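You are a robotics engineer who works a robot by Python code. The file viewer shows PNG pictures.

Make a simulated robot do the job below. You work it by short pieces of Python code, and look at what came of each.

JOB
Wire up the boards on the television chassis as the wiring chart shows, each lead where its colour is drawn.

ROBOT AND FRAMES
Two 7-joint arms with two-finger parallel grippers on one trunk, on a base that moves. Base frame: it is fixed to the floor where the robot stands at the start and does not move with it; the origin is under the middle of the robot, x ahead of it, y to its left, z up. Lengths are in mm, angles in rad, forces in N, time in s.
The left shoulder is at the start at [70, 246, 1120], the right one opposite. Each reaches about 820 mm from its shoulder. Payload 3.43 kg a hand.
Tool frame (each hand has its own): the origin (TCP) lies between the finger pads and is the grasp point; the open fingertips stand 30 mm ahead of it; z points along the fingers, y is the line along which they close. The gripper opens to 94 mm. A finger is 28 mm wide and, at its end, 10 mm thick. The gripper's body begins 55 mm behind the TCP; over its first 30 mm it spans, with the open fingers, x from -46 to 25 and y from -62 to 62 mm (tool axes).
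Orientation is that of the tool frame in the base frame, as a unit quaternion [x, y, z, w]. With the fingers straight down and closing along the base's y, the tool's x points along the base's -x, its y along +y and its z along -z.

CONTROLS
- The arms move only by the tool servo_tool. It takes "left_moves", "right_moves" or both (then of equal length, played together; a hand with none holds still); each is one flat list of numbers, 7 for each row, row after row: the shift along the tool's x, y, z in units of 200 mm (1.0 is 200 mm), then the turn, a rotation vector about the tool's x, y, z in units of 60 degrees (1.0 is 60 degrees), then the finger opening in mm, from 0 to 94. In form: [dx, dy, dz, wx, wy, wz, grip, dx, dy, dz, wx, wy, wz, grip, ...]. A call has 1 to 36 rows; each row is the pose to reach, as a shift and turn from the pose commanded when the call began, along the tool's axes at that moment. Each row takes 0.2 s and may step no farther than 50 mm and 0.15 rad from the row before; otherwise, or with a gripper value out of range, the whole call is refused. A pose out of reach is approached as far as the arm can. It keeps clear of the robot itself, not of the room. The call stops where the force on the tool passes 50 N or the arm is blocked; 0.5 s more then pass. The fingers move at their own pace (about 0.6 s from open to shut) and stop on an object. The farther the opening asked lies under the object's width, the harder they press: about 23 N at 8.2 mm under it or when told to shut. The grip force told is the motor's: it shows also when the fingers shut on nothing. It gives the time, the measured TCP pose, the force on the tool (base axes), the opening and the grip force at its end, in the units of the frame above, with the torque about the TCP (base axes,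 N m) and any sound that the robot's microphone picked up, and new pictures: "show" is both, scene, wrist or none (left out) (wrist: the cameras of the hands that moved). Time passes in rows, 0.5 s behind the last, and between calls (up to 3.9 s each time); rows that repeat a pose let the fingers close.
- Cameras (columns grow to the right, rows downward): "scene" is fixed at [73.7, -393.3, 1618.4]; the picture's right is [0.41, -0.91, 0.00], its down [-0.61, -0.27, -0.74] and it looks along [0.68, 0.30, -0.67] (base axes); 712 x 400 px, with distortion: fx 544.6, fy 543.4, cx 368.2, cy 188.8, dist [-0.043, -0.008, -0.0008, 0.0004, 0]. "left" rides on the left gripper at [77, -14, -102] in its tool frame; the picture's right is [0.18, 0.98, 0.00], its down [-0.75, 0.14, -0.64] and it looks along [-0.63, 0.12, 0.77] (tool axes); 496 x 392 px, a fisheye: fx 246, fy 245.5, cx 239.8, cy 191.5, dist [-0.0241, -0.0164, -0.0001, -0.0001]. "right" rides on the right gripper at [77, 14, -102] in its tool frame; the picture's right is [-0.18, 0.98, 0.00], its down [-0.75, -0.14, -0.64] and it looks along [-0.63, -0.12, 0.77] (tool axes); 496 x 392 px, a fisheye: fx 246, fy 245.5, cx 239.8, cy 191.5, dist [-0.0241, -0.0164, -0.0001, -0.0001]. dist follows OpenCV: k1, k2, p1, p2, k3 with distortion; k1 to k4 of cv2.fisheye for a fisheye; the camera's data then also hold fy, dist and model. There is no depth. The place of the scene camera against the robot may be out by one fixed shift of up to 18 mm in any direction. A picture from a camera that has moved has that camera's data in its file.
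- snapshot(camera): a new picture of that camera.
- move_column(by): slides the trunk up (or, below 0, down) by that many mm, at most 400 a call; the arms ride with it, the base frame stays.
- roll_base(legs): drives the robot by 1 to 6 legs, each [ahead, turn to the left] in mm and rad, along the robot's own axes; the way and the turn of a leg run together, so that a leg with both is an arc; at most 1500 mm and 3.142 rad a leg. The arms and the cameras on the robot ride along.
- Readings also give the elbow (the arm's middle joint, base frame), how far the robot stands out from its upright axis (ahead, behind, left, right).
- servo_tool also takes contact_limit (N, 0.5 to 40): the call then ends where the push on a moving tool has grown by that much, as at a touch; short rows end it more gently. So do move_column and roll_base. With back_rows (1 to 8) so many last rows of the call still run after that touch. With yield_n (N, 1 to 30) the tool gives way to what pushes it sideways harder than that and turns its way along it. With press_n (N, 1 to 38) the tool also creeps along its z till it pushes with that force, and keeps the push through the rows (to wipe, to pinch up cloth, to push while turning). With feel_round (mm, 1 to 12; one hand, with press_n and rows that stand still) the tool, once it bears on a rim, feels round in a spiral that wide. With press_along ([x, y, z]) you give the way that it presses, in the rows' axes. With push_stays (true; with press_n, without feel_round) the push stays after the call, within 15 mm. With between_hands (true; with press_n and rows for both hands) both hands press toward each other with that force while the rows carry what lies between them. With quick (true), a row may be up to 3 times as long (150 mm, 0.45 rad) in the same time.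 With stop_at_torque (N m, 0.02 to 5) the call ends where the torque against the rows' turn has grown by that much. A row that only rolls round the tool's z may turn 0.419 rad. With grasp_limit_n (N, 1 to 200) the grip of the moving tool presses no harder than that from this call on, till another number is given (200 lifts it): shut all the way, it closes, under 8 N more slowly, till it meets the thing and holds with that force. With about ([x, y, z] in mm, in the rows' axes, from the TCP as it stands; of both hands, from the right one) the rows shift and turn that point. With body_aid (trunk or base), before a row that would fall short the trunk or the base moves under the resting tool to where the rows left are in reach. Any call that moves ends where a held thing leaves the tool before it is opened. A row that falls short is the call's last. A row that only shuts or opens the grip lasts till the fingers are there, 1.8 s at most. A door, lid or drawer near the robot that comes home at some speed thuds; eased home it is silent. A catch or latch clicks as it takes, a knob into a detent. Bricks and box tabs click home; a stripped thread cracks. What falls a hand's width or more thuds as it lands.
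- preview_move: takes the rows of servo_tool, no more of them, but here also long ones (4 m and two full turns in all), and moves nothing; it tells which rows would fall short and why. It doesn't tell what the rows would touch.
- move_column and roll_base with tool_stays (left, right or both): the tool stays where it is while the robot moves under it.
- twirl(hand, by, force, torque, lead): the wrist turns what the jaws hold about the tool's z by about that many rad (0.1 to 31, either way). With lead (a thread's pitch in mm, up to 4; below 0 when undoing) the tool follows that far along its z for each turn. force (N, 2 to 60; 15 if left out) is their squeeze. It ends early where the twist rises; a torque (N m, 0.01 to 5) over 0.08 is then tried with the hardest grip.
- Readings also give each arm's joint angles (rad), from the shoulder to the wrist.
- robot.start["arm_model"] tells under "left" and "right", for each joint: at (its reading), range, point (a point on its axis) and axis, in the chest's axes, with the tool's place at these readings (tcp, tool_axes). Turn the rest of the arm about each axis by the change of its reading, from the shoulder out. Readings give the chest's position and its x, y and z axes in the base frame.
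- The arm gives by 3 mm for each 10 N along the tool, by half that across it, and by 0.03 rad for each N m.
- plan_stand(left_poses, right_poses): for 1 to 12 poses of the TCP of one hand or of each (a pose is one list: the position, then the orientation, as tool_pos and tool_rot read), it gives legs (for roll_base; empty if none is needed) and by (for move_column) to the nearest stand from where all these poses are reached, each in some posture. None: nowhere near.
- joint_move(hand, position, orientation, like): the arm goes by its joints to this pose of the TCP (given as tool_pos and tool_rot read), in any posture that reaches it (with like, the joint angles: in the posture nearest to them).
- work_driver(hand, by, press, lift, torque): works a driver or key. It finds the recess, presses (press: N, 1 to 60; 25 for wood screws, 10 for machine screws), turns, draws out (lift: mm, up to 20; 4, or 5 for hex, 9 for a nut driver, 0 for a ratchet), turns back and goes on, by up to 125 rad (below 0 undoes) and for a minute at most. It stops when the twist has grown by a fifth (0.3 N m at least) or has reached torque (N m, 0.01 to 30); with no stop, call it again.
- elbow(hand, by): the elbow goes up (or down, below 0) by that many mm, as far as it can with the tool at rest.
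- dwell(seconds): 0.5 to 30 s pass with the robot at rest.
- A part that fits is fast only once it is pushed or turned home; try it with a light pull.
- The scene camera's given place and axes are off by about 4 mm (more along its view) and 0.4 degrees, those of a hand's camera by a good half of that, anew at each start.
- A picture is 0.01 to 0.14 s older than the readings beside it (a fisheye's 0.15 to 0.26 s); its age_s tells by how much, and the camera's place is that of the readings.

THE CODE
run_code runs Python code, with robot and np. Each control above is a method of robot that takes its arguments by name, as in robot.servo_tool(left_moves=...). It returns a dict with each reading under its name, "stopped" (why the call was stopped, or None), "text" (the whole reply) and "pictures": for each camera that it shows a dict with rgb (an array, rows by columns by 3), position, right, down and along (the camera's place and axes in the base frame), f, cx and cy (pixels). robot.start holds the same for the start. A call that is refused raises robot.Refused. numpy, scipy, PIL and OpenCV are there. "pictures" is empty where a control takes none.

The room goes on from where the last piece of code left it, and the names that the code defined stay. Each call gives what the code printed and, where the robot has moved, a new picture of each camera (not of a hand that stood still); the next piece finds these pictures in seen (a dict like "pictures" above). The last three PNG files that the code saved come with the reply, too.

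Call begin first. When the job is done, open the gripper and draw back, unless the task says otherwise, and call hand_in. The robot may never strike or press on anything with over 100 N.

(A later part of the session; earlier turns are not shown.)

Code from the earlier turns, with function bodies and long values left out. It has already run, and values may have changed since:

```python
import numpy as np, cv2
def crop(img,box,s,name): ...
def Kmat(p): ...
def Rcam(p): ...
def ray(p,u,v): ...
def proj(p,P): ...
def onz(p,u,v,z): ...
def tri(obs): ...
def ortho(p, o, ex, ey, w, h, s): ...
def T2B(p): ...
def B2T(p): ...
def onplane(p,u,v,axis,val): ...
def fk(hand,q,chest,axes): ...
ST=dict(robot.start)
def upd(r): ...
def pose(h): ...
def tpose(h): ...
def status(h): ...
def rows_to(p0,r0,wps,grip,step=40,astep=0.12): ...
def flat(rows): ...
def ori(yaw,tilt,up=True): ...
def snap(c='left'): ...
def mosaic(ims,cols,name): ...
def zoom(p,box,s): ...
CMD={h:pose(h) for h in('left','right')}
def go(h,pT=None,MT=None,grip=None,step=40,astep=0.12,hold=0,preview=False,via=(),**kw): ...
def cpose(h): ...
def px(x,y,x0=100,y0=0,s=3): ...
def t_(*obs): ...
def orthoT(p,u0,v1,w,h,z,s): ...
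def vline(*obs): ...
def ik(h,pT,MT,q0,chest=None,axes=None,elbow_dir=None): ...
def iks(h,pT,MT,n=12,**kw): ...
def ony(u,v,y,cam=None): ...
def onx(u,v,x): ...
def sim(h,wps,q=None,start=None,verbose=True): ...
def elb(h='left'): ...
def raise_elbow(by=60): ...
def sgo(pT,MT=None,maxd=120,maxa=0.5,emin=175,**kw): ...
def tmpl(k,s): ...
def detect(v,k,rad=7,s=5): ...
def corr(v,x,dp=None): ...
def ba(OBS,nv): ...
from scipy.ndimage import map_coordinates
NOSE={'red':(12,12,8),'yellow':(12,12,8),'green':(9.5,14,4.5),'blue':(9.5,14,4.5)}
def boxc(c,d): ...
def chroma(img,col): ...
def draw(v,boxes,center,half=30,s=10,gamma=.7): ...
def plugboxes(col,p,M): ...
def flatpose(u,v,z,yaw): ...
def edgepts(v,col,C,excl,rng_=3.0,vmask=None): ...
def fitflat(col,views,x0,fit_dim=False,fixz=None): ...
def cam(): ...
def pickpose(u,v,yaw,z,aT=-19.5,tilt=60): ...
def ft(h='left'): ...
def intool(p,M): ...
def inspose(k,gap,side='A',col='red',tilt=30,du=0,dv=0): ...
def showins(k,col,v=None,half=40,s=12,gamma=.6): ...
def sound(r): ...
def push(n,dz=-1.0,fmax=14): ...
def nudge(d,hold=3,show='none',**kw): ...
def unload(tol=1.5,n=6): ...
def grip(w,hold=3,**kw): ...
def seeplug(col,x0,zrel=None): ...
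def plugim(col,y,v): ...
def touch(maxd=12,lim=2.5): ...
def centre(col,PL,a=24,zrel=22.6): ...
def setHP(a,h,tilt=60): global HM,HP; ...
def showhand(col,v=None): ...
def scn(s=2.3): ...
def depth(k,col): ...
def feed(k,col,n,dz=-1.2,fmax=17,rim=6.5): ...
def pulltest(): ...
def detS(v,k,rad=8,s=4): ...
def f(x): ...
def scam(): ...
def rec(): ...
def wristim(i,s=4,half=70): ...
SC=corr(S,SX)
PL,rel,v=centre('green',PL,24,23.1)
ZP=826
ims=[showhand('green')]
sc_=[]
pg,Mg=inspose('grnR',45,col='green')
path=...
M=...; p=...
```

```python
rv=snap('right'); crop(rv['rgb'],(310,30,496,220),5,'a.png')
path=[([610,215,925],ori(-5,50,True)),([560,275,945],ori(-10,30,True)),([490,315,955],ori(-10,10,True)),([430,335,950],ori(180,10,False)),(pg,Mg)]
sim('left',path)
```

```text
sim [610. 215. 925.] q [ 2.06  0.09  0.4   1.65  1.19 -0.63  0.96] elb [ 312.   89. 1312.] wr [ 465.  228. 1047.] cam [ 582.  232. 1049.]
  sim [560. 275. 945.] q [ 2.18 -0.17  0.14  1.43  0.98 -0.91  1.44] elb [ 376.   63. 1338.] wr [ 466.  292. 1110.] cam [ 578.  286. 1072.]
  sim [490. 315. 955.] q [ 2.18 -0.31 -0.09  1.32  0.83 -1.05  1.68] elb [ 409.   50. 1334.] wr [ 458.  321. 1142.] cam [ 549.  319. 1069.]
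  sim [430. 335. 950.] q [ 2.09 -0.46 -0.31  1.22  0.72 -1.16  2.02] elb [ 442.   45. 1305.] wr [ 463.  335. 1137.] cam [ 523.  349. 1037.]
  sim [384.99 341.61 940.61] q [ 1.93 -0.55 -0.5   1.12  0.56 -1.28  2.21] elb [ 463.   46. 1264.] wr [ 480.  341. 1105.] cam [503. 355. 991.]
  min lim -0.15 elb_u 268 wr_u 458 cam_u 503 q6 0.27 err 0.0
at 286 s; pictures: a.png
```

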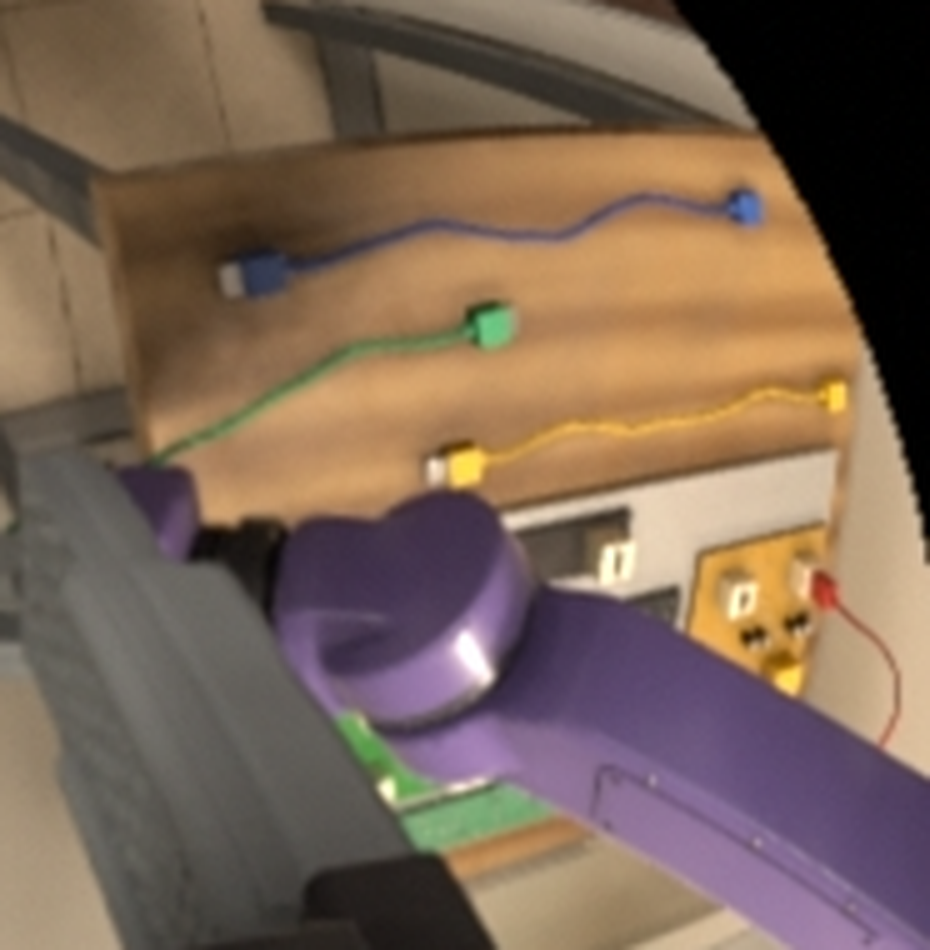

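```python
def rview(s=3): return zoom(snap('right'),(310,30,496,220),s)
path=[([590,200,920],ori(-5,50,True)),([530,255,940],ori(-10,30,True)),([470,295,950],ori(-10,10,True)),([425,325,945],ori(180,10,False)),(pg,Mg)]
ims=[]
for p,M in path:
    if elb()[0]>385: raise_elbow(30)
    sgo(p,M,maxa=0.25,maxd=70,step=12,astep=.07); status('left'); ims.append(rview())
mosaic(ims,3,'a.png')
```

```text
left T [588.41 198.87 919.  ] z [ 0.76 -0.07 -0.64] x [ 0.64 -0.06  0.77] w 17.0 gf 23.1 F [0.72 0.   0.1 ] elb [ 299.   88. 1320.] q [ 2.09  0.13  0.37  1.74  1.26 -0.63  0.85] stop None
left T [530.89 256.37 938.6 ] z [ 0.49 -0.09 -0.87] x [ 0.85 -0.15  0.5 ] w 17.0 gf 22.9 F [0.16 0.61 0.2 ] elb [ 365.   57. 1351.] q [ 2.23 -0.13  0.12  1.58  1.02 -0.85  1.32] stop None
left T [469.41 293.94 948.4 ] z [ 0.17 -0.03 -0.98] x [ 0.97 -0.17  0.18] w 17.0 gf 23.2 F [-0.5  -0.39 -1.5 ] elb [ 386.   49. 1351.] q [ 2.24 -0.23 -0.01  1.46  0.7  -0.94  1.64] stop None
  elbow [ 386.   49. 1351.] -> [ 386.   49. 1351.]
left T [423.83 324.35 945.6 ] z [-0.17  0.   -0.99] x [ 0.99  0.   -0.17] w 17.0 gf 23.2 F [-0.17  0.47  0.1 ] elb [ 416.   51. 1326.] q [ 2.15 -0.33 -0.12  1.29  0.44 -1.06  2.11] stop None
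  elbow [ 416.   51. 1326.] -> [ 381.   65. 1328.]
left T [386.11 341.29 939.  ] z [-0.5   0.   -0.87] x [ 0.87 -0.01 -0.5 ] w 17.0 gf 22.9 F [-0.28  1.03 -0.1 ] elb [ 402.   74. 1293.] q [ 2.01 -0.27 -0.03  1.11 -0.02 -1.31  2.51] stop None
at 301 s; pictures: scene, left, a.png
```

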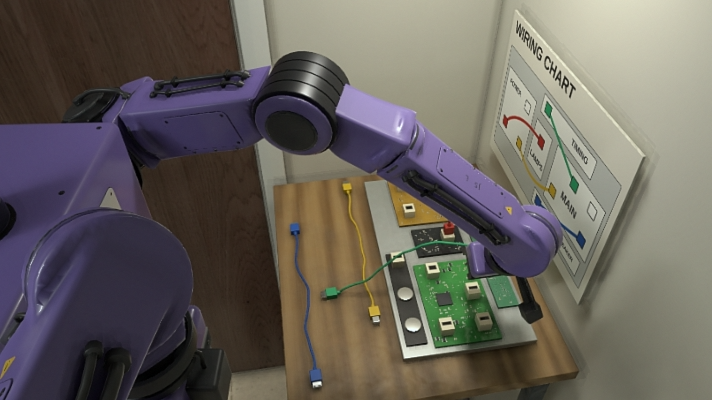

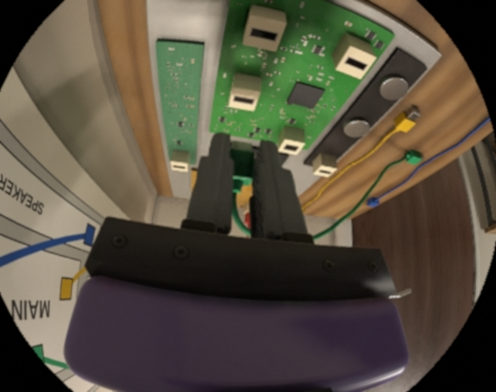

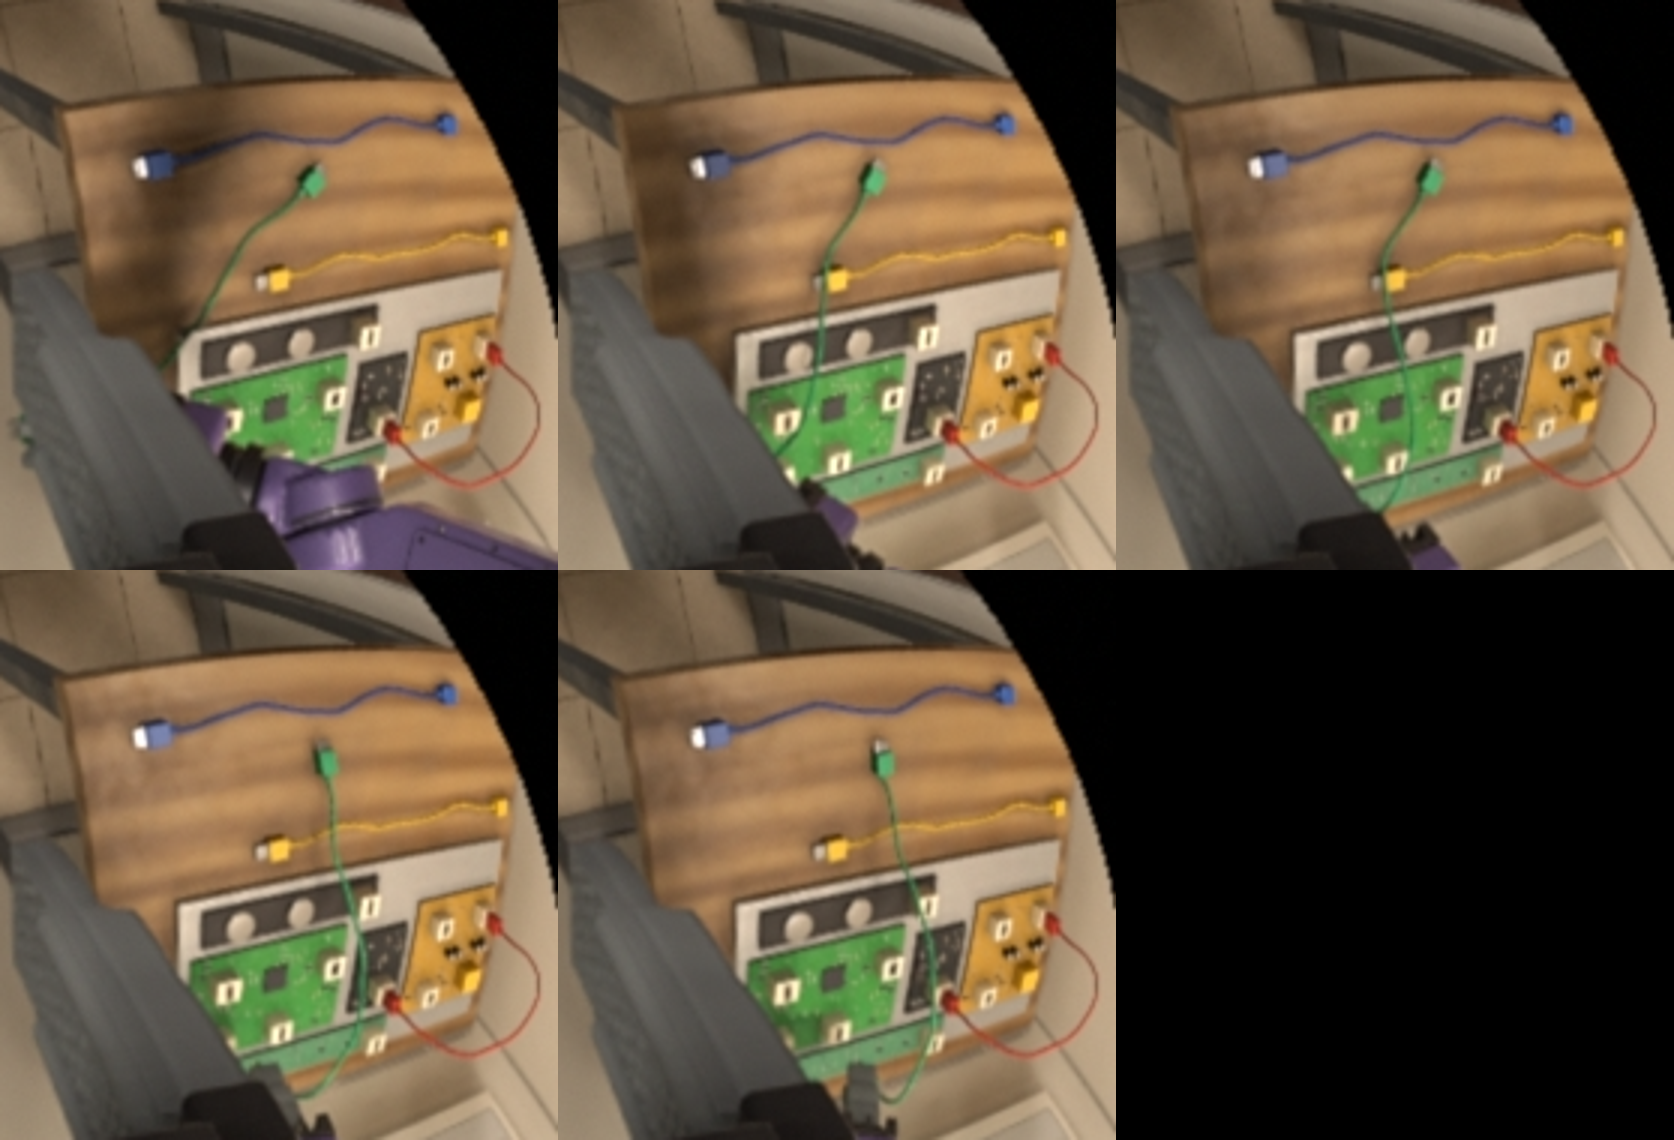

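```python
setHP(22.6,22.4)
p,M=inspose('grnR',15,col='green'); sgo(p,M,step=8,hold=2); print(depth('grnR','green'))
p,M=inspose('grnR',4,col='green'); sgo(p,M,step=4,hold=3); print(depth('grnR','green')); status('left')
mosaic(showins('grnR','green',s=10),2,'a.png')
```

```text
[-2.26 -0.04 13.8 ]
[-0.68  0.25  6.28]
left T [384.47 341.89 901.6 ] z [-0.5   0.   -0.86] x [ 0.86 -0.01 -0.5 ] w 17.0 gf 23.1 F [ 0.44 -0.05 -0.5 ] elb [ 405.   82. 1264.] q [ 1.9  -0.28 -0.06  1.05 -0.04 -1.26  2.52] stop None
at 303 s; pictures: scene, left, a.png
```

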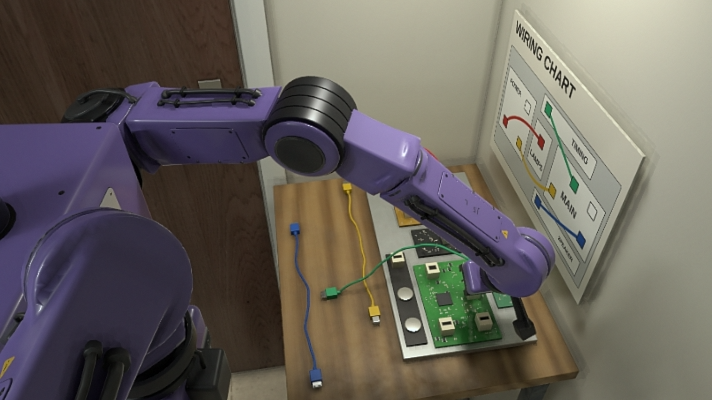

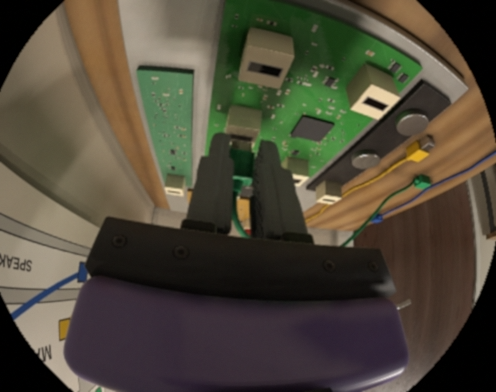

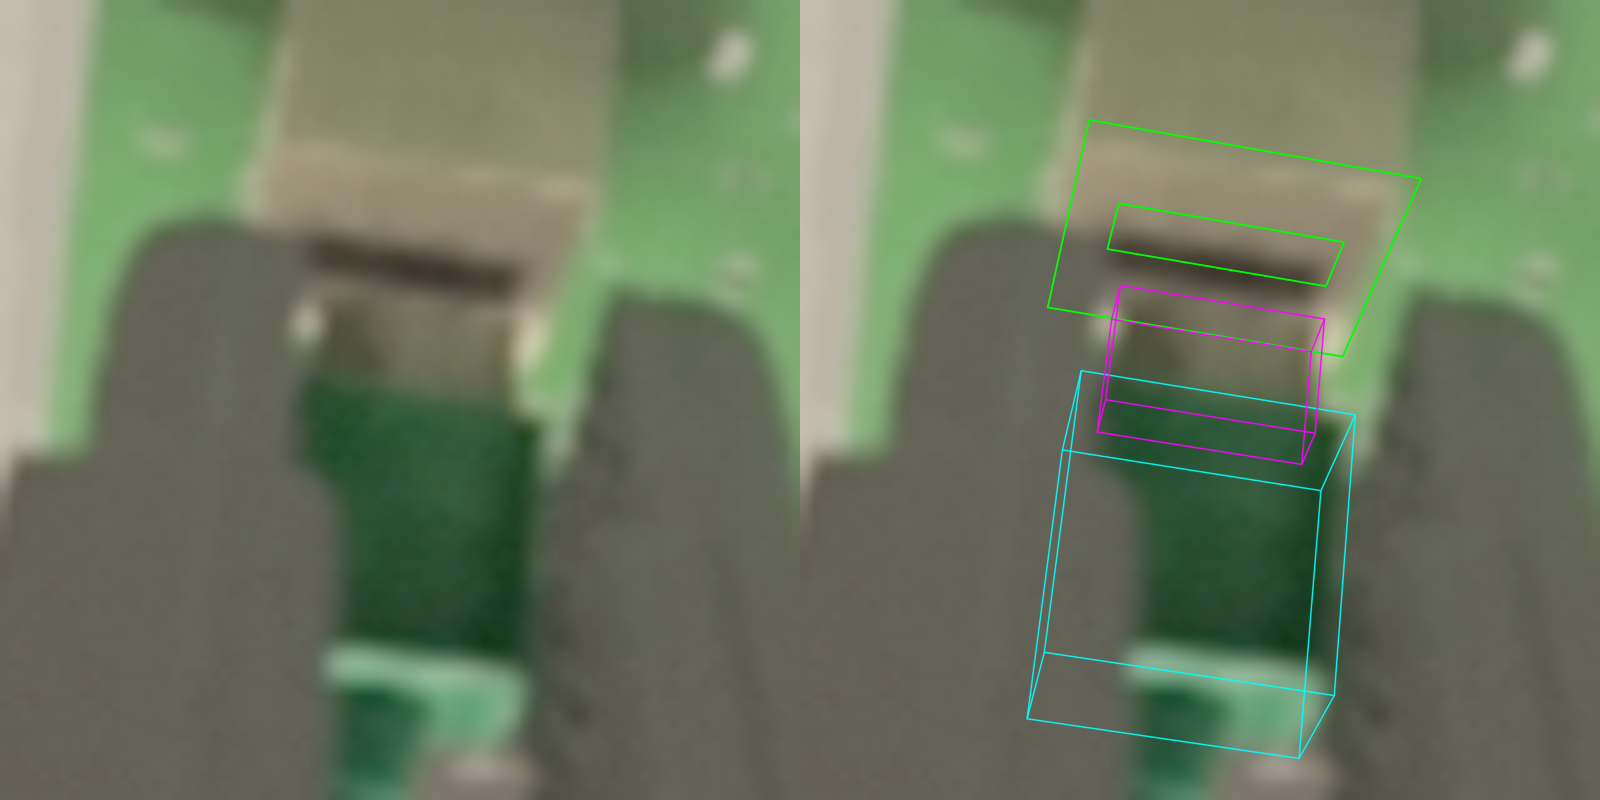

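```python
def feed(k,col,n,dz=-1.2,fmax=17,rim=6.5,rimd=-2.5):
    snapped=False
    for i in range(n):
        F,T=ft(); lat=np.where(np.abs(F[:2])>1.5,F[:2]*0.15,0)
        r=nudge([lat[0],lat[1],dz]); F,T=ft(); d=depth(k,col); s=sound(r); snapped|=any('snap' in a for a in s)
        print('tip',d,'F',F,'lever %.0f'%(abs(T[1])/max(F[2],1)*1000),s)
        if F[2]>fmax or r['stopped'] or (d[2]>rimd and F[2]>rim): break
    return snapped
print(feed('grnR','green',24))
mosaic(showins('grnR','green',s=8),2,'a.png')
```

```text
tip [-0.29 -0.24  3.08] F [-0.22  0.39  0.1 ] lever 19 []
tip [-0.77  0.31  2.18] F [-0.61  0.16  0.1 ] lever 28 []
tip [-0.02  0.9   1.48] F [ 0.3   0.28 -0.4 ] lever 36 []
tip [-0.43  0.81  0.08] F [-0.94 -0.34  0.3 ] lever 72 []
tip [-1.14  0.97 -1.83] F [-0.58 -0.7   3.3 ] lever 16 []
tip [-1.05  0.91 -2.03] F [-2.61  0.77  2.8 ] lever 48 []
tip [-0.14  1.19 -2.26] F [-1.66  0.02  4.4 ] lever 29 []
tip [-0.03  1.22 -2.77] F [-1.05 -0.14  5.6 ] lever 31 []
tip [-0.64  0.3  -2.57] F [-0.56  0.61  5.9 ] lever 23 []
tip [-0.72  0.54 -2.64] F [-0.69 -0.14  6.7 ] lever 30 []
tip [-0.69  0.42 -2.84] F [-1.03  2.24  8.  ] lever 22 []
tip [ 0.53  1.15 -5.34] F [-0.3 -1.   9.2] lever 28 []
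tip [-0.85 -0.81 -3.99] F [-0.58 -1.42 11.6 ] lever 27 []
tip [-0.1   2.28 -7.19] F [-0.99 -1.14  9.4 ] lever 28 []
tip [-0.35  1.   -8.39] F [-1.03 -0.28  8.6 ] lever 28 ['heard: snap']
tip [-0.32  1.09 -8.7 ] F [-0.67  0.08 11.7 ] lever 19 []
tip [-0.34  1.08 -8.75] F [-1.44 -1.81 14.2 ] lever 23 []
tip [-0.34  1.05 -8.8 ] F [-0.77 -0.81 16.1 ] lever 21 []
tip [-0.43  0.99 -8.75] F [-0.55 -0.47 18.  ] lever 24 []
True
at 320 s; pictures: scene, left, a.png
```

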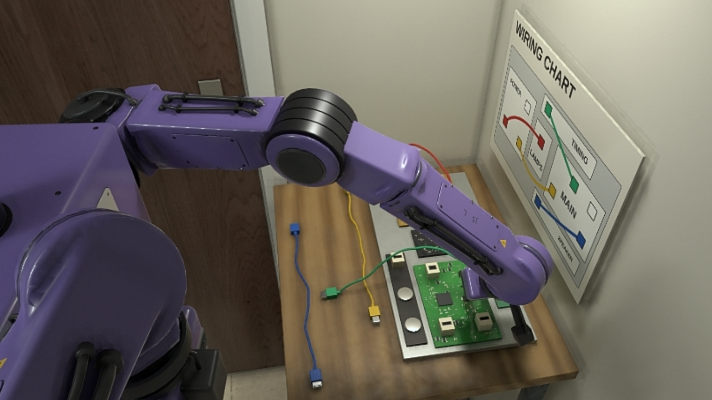

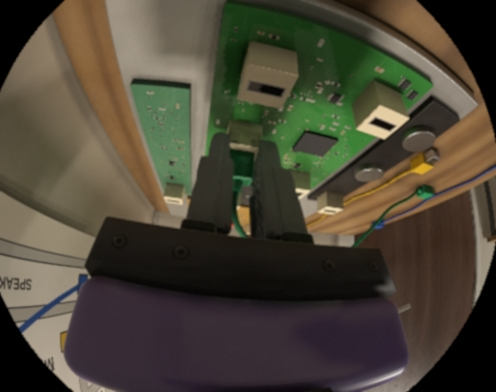

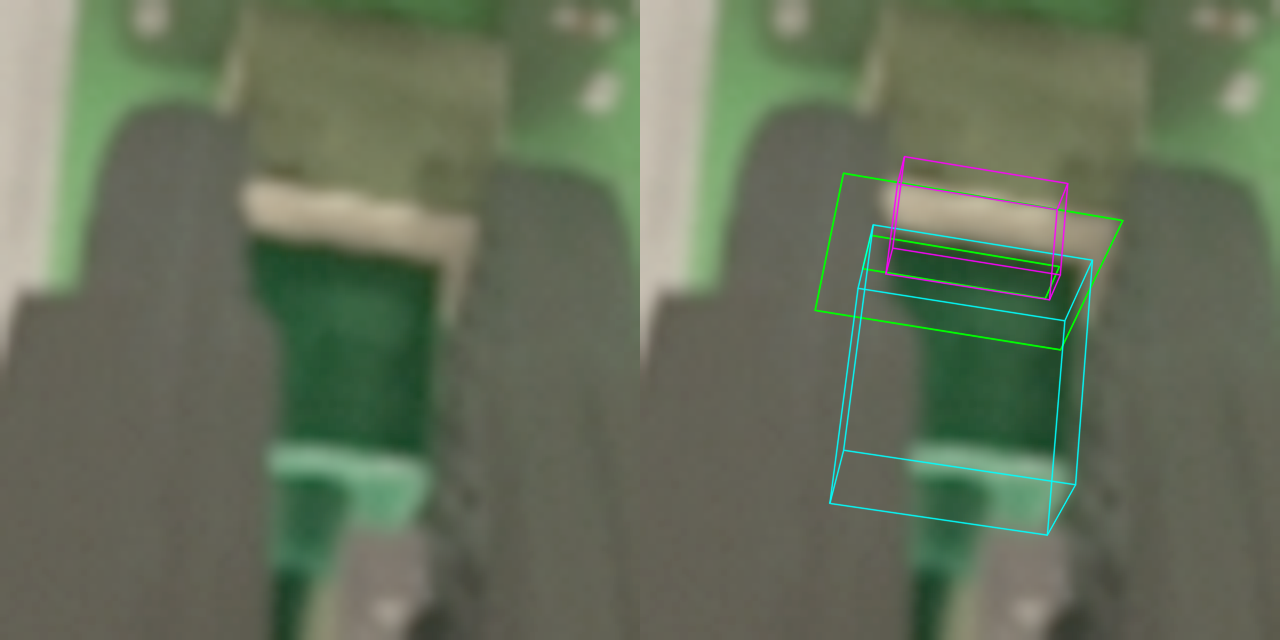

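```python
pulltest(); grip(32); CMD['left']=pose('left')
ims=showins('grnR','green',s=8)[:1]
nudge([35,0,35],hold=1,step=10); nudge([25,-20,50],hold=1); status('left'); ims.append(rview(3.3)); mosaic(ims,2,'a.png')
ch=np.array(ST['chest position'])
for side in 'AB':
    for gap in (0,60,150):
        p,M=inspose('grnL',gap,side,col='green')
        for dz in (0,-80):
            q=np.array([1.6,.3,0,.6,.6,-1.5,-1.5] if side=='B' else [1.7,.1,.1,.7,-.35,-1.3,2.36])
            q,e,pts=ik('left',p,M,q,chest=ch+[0,0,dz],elbow_dir=np.array([0,0,1.])); print(side,gap,dz,p.round(),q,round(e,1),pts[3].round(),pts[5].round())
```

```text
unloaded [384.74 342.67 886.6 ] [-1.08  0.36  0.2 ]
pull [-1.13 -0.81 -2.9 ] dz 0.1 []
grip 32.1 0.0 [0.05 0.44 0.4 ]
left T [443.8  321.92 972.  ] z [-0.5   0.01 -0.87] x [ 0.87 -0.01 -0.5 ] w 32.1 gf 0.0 F [-0.28  0.66 -0.1 ] elb [ 407.   60. 1307.] q [ 2.08 -0.29  0.15  1.11 -0.07 -1.46  2.69] stop None
A 0 0 [245. 402. 895.] [ 1.77  0.05 -0.01  0.81 -0.24 -1.29  2.33] 0.0 [ 313.  111. 1227.] [ 340.  401. 1060.]
A 0 -80 [245. 402. 895.] [ 1.97  0.05 -0.02  0.94 -0.19 -1.36  2.31] 0.0 [ 312.  100. 1205.] [ 340.  401. 1060.]
A 60 0 [245. 402. 955.] [ 1.93  0.05 -0.02  0.91 -0.21 -1.34  2.32] 0.0 [ 312.  103. 1272.] [ 340.  401. 1120.]
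A 60 -80 [245. 402. 955.] [ 2.09  0.05 -0.02  0.96 -0.14 -1.46  2.29] 0.0 [ 311.   88. 1237.] [ 340.  401. 1120.]
A 150 0 [ 245.  402. 1045.] [ 2.11  0.05 -0.03  0.96 -0.13 -1.48  2.29] 0.0 [ 311.   86. 1321.] [ 340.  401. 1210.]
A 150 -80 [ 245.  402. 1045.] [ 2.21  0.04 -0.03  0.9  -0.03 -1.66  2.27] 0.0 [ 309.   72. 1268.] [ 340.  401. 1210.]
B 0 0 [200. 403. 895.] [ 1.54  0.46  0.05  0.37  0.96 -1.64 -1.54] 0.0 [ 200.   98. 1162.] [ 105.  404. 1060.]
B 0 -80 [200. 403. 895.] [ 1.84  0.44 -0.11  0.64  0.99 -1.65 -1.53] 0.0 [ 200.   98. 1161.] [ 105.  404. 1060.]
B 60 0 [200. 403. 955.] [ 1.78  0.44 -0.08  0.6   0.98 -1.63 -1.55] 0.0 [ 200.   99. 1226.] [ 105.  404. 1120.]
B 60 -80 [200. 403. 955.] [ 1.97  0.42 -0.16  0.68  1.03 -1.74 -1.45] 0.0 [ 202.   91. 1195.] [ 105.  404. 1120.]
B 150 0 [ 200.  403. 1045.] [ 1.99  0.42 -0.17  0.68  1.03 -1.76 -1.44] 0.0 [ 202.   90. 1279.] [ 105.  404. 1210.]
B 150 -80 [ 200.  403. 1045.] [ 2.07  0.41 -0.19  0.58  1.13 -1.98 -1.25] 0.0 [ 204.   83. 1221.] [ 105.  404. 1210.]
at 328 s; pictures: scene, left, a.png
```

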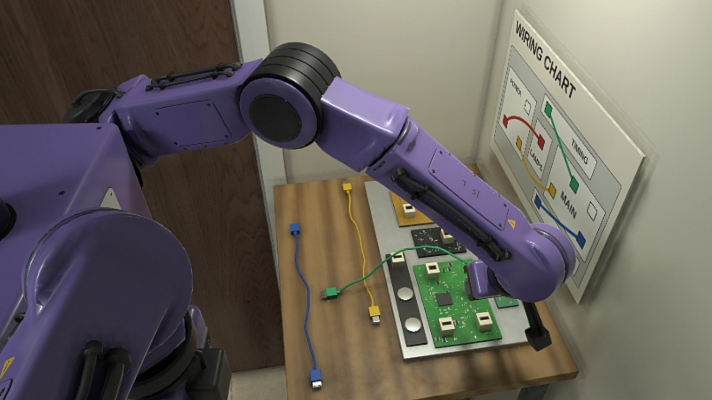

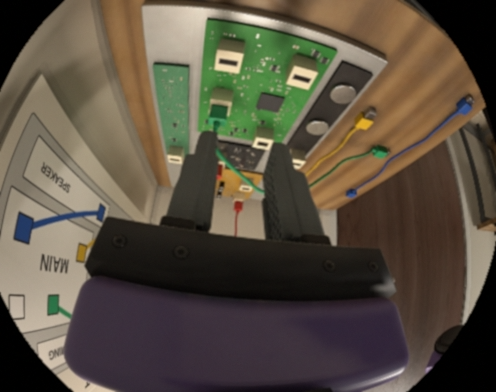

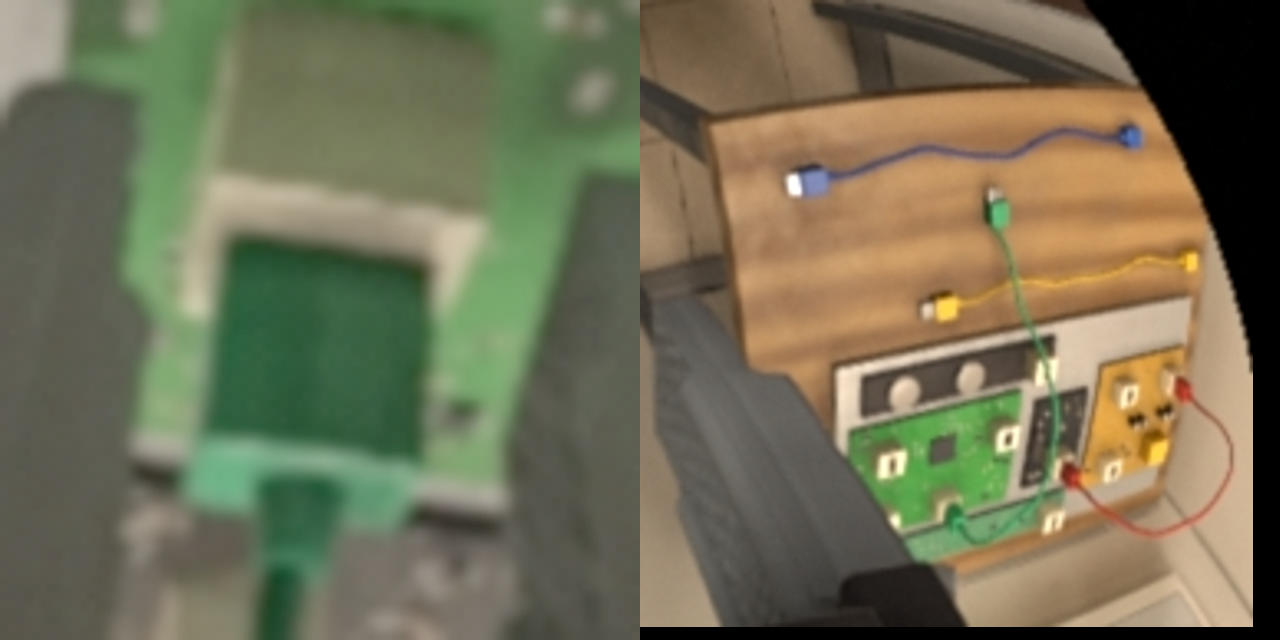

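```python
sgo([440,250,1010],ori(160,10,False),maxa=.3); sgo([420,170,1000],ori(110,0,False),maxa=.4); status('left'); va=cam()
sgo([350,130,960],ori(90,0,False),hold=3); status('left'); vb=cam()
x0=B2T(onz(SC,331,293,829)); print(x0)
y,e,n=fitflat('green',[va,vb],(x0[0],x0[1],ZP,280),fixz=ZP); print(y,e,n); PL=y.copy()
mosaic([plugim('green',y,w) for w in(va,vb)],2,'a.png')
def trace(col,views,box,thr):
    from scipy.ndimage import maximum_filter
    g=np.stack(np.meshgrid(*[np.arange(a,b,3.) for a,b in box],indexing='ij'),-1).reshape(-1,3); P=T2B(g); sc=np.ones(len(g))*9
    for v in views:
        ch=maximum_filter(chroma(v['rgb'],col),3); uv=proj(v,P); sc=np.minimum(sc,map_coordinates(ch,[uv[:,1],uv[:,0]],order=1,cval=-1))
    return g[sc>thr]
sv=scam(); rv=snap('right')
pts=trace('red',[sv,rv],[(30,270),(250,420),(870,1040)],0.2)
for u in range(40,260,20):
    m=(pts[:,0]>=u)&(pts[:,0]<u+20)
    if m.any(): print(u,pts[m].mean(0).round(),pts[m][:,2].max(),pts[m][:,1].max())
crop(rv['rgb'],(330,50,496,220),5,'b.png')
```

```text
left T [ 419.96  169.58 1000.2 ] z [ 0.  0. -1.] x [ 0.34 -0.94 -0.  ] w 32.1 gf 0.2 F [ 0.64  0.42 -0.6 ] elb [ 219.   13. 1410.] q [ 2.53  0.38  0.46  2.07 -0.58 -0.93  1.59] stop None
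left T [349.9  128.77 959.8 ] z [ 0.  0. -1.] x [-0. -1. -0.] w 32.1 gf 0.1 F [-0.16 -0.97  0.1 ] elb [ 159.   -2. 1391.] q [ 2.58  0.59  0.28  2.28 -0.91 -0.84  1.31] stop None
[313.95  94.41 829.  ]
[310.13  97.19 826.   272.27  20.    18.    11.  ] 0.6171675410868894 67
200 [215. 338. 907.] 939.0 346.0
220 [230. 332. 893.] 945.0 346.0
240 [247. 324. 889.] 945.0 340.0
at 335 s; pictures: scene, left, a.png, b.png
```

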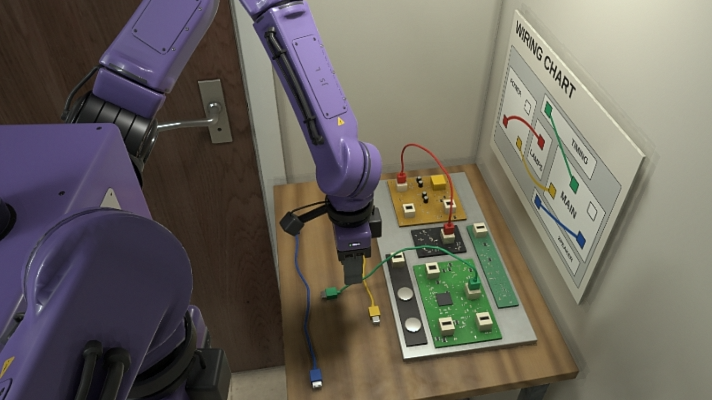

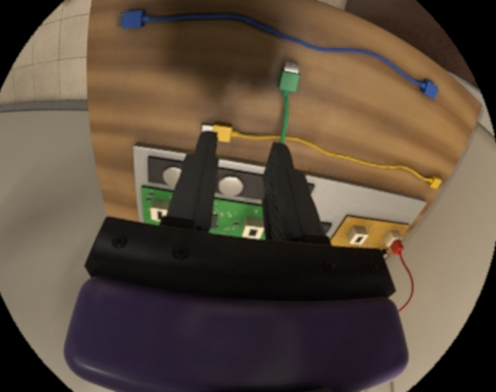

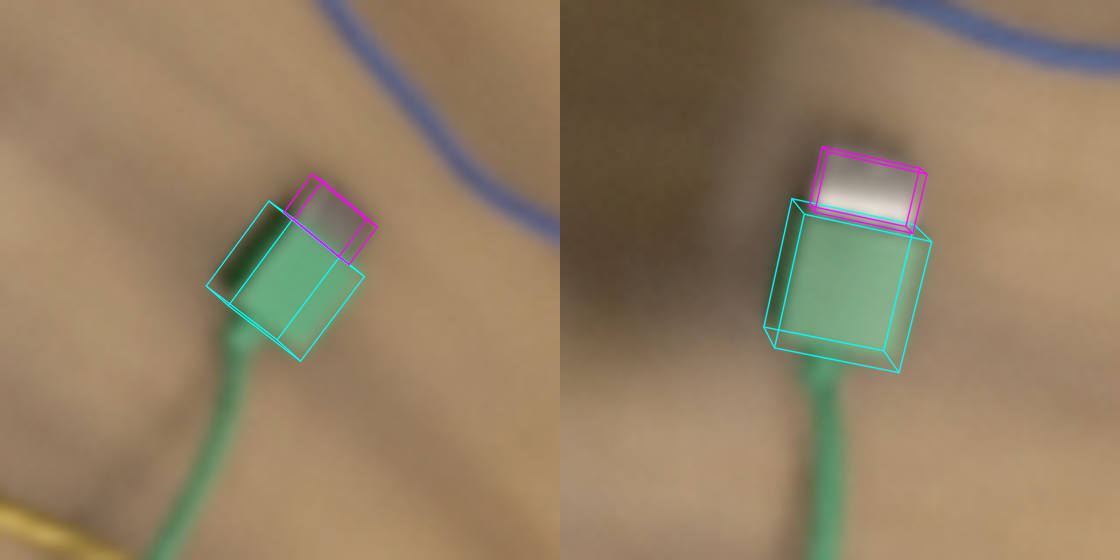

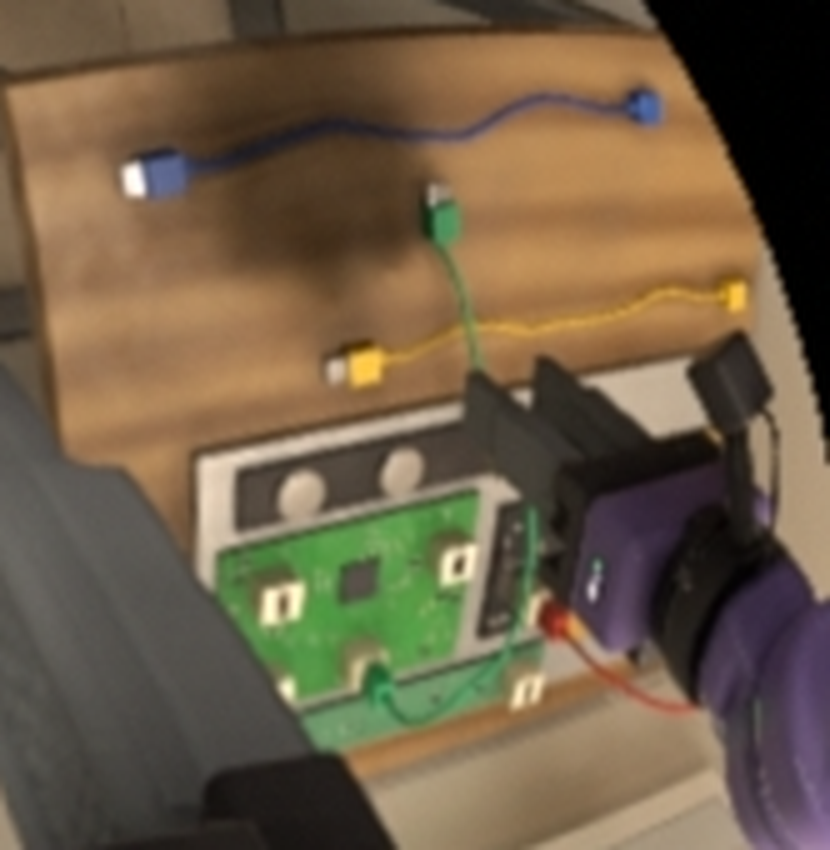

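```python
p,M=pickpose(PL[0],PL[1]-2,PL[3],848.5,-24)
sim('left',[([320,125,950],ori(PL[3],30)),(p+[0,0,55],M),(p,M)])
sgo([320,125,950],ori(PL[3],30),maxa=.3); status('left')
sgo(p+[0,0,50],M,maxa=.2,hold=3,step=15); status('left')
PL,rel,v=seeplug('green',PL); ims=[plugim('green',PL,v)]; ss=[zoom(snap('scene'),(290,180,520,340),3.5)]
p,M=pickpose(PL[0],PL[1],PL[3],870,-24); go('left',p,M,step=5,hold=3,show='none'); status('left')
PL,rel,v=seeplug('green',PL); ims.append(plugim('green',PL,v)); ss.append(zoom(snap('scene'),(290,180,520,340),3.5))
mosaic(ims+ss,2,'a.png')
```

```text
sim [320. 125. 950.] q [ 2.31  0.67  0.36  1.92 -0.29 -1.4   1.05] elb [ 145.   36. 1337.] wr [ 316.  220. 1115.] cam [ 335.  110. 1077.]
  sim [309.18 119.18 903.5 ] q [ 1.88  0.52  0.4   1.47  0.23 -1.94  1.03] elb [ 192.   92. 1251.] wr [303. 284. 999.] cam [ 322.  170. 1021.]
  sim [309.18 119.18 848.5 ] q [ 1.71  0.47  0.43  1.33  0.19 -1.89  0.96] elb [ 206.  102. 1209.] wr [303. 284. 944.] cam [322. 170. 966.]
  min lim 0.27 elb_u 141 wr_u 303 cam_u 322 q6 0.91 err 0.0
  elbow [ 159.   -2. 1391.] -> [ 245.   -9. 1438.]
left T [321.51 125.01 950.3 ] z [ 0.02 -0.5  -0.87] x [ 0.03 -0.87  0.5 ] w 32.1 gf 0.0 F [ 0.03 -0.14  0.7 ] elb [ 204.   40. 1372.] q [ 2.38  0.42  0.17  1.92 -0.07 -1.25  0.79] stop None
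left T [308.88 120.06 898.1 ] z [ 0.04 -0.87 -0.5 ] x [ 0.02 -0.5   0.87] w 32.1 gf 0.0 F [-0.89 -0.25  0.1 ] elb [ 231.  101. 1264.] q [ 1.91  0.37  0.23  1.45  0.36 -1.88  0.86] stop None
  plug [310.26  92.03 826.   272.14] rms 0.22 49 rel [  1.78 -25.96 -73.46]
left T [307.06 116.59 869.9 ] z [ 0.04 -0.87 -0.5 ] x [ 0.02 -0.5   0.87] w 32.1 gf 0.0 F [0.03 0.58 0.5 ] elb [ 232.  103. 1242.] q [ 1.83  0.35  0.24  1.4   0.34 -1.84  0.82] stop None
  plug [309.94  93.12 826.   271.95] rms 0.28 60 rel [  1.56 -22.09 -43.35]
at 344 s; pictures: scene, left, a.png
```

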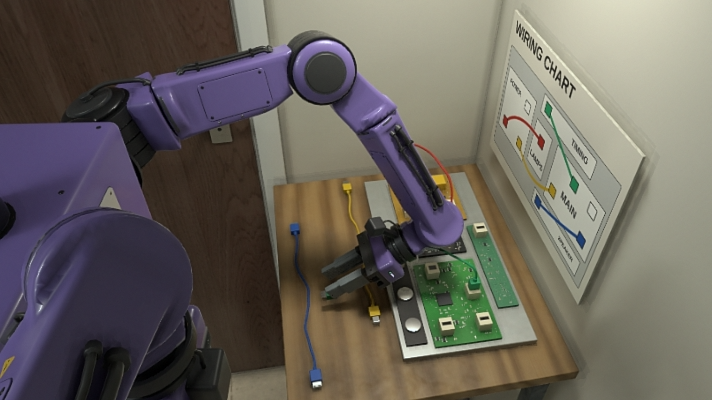

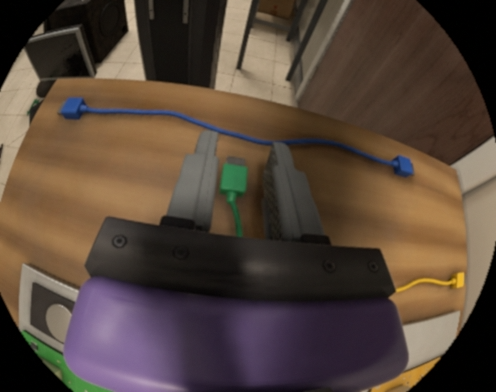

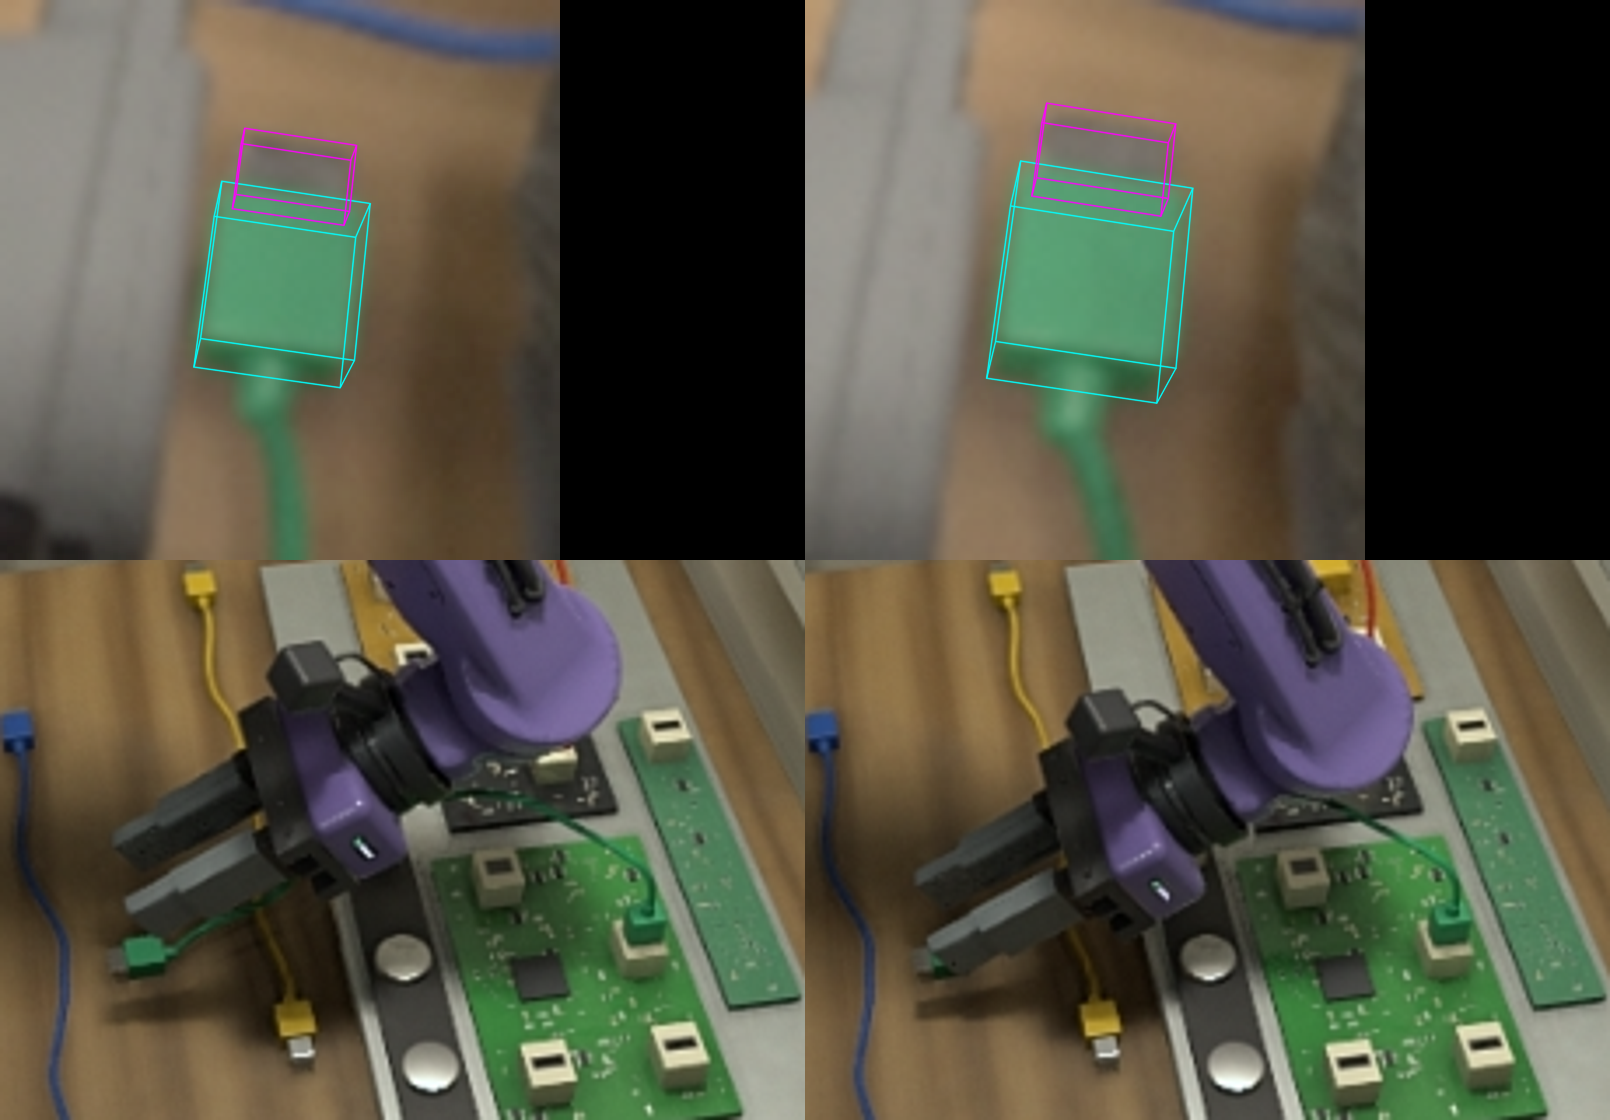

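```python
p,M=pickpose(PL[0],PL[1],PL[3],854,-24); go('left',p,M,step=3,hold=3,show='none'); status('left')
PL,rel,v=seeplug('green',PL); ims=[plugim('green',PL,v)]
touch()
PL,rel,v=centre('green',PL,24,22.6); status('left')
mosaic(ims+[plugim('green',PL,v)],2,'a.png')
```

```text
left T [307.52 117.84 852.3 ] z [ 0.03 -0.87 -0.5 ] x [ 0.02 -0.5   0.87] w 32.1 gf 0.1 F [-0.67  0.08  0.5 ] elb [ 235.  108. 1229.] q [ 1.76  0.35  0.26  1.34  0.33 -1.83  0.82] stop None
  plug [310.95  90.46 826.   272.39] rms 0.26 64 rel [  0.8  -26.01 -27.12]
  stopped: stopped in row 9 (left hand): the force on the tool changed by as much as was asked; the c
  touch True 846.2 F [-0.28 -0.42  4.6 ] T [-0.07 -0.02 -0.04] lever [  4.88 -16.26]
  after [310.16 116.93 847.9 ] [ 0.19 -0.25 -0.9 ]
  plug [309.41  86.47 824.95 274.59] rms 0.30 65 rel [ -0.65 -29.69 -22.6 ]
  shift [-2.57 -5.77]
  plug [308.14  86.64 825.29 274.02] rms 0.30 66 rel [  2.53 -24.56 -22.6 ]
left T [307.24 110.35 848.5 ] z [ 0.03 -0.87 -0.5 ] x [ 0.02 -0.5   0.87] w 32.1 gf 0.1 F [ 0.22 -0.75  0.2 ] elb [ 234.  106. 1227.] q [ 1.76  0.35  0.25  1.36  0.31 -1.8   0.81] stop None
at 351 s; pictures: scene, left, a.png
```

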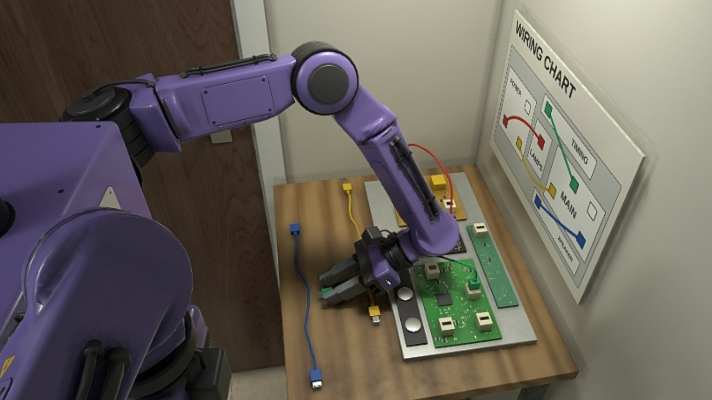

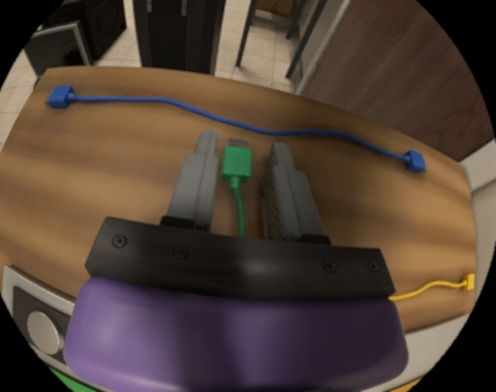

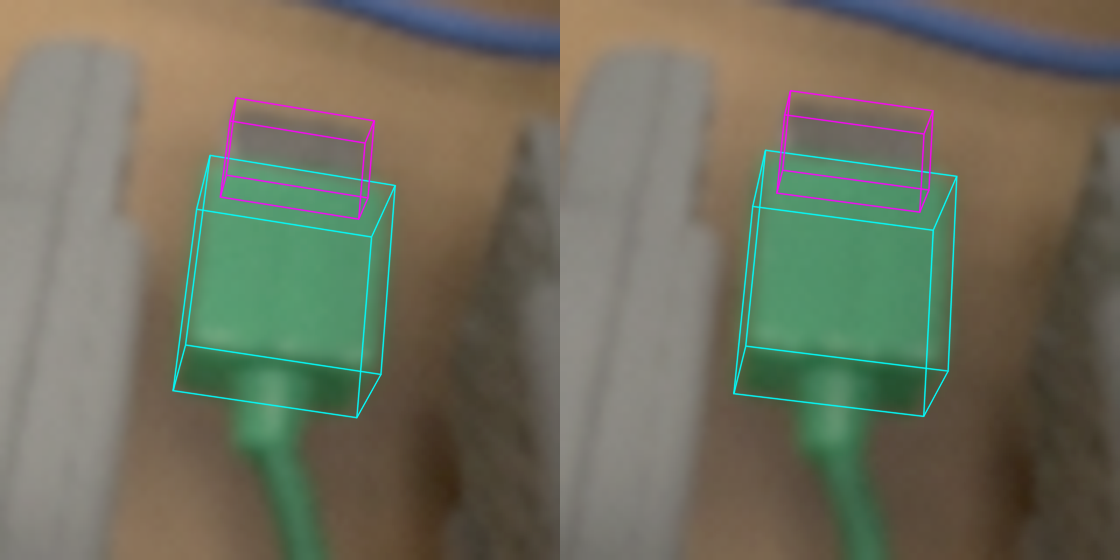

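```python
nudge([1.0,-0.6,0.2]); grip(0,4); setHP(23,22.4); ims=[showhand('green')]
nudge([0,10,35],hold=1,step=10); status('left'); ims.append(showhand('green'))
sgo([310,160,940],ori(272,35,True),maxa=.25,step=15,astep=.07); status('left'); ims+=[scn(),rview()]
mosaic(ims,2,'a.png')
```

```text
grip 17.2 22.5 [ 0.06 -0.28  0.3 ]
left T [307.34 122.28 883.4 ] z [ 0.03 -0.87 -0.5 ] x [ 0.02 -0.5   0.87] w 17.2 gf 23.1 F [-1.06  0.58 -0.8 ] elb [ 235.  103. 1251.] q [ 1.85  0.35  0.24  1.41  0.36 -1.87  0.85] stop None
left T [309.74 160.87 940.5 ] z [ 0.02 -0.57 -0.82] x [ 0.03 -0.82  0.57] w 17.2 gf 23.4 F [-0.42 -0.08 -0.4 ] elb [ 210.   63. 1346.] q [ 2.24  0.41  0.2   1.69  0.04 -1.44  0.77] stop None
at 358 s; pictures: scene, left, a.png
```

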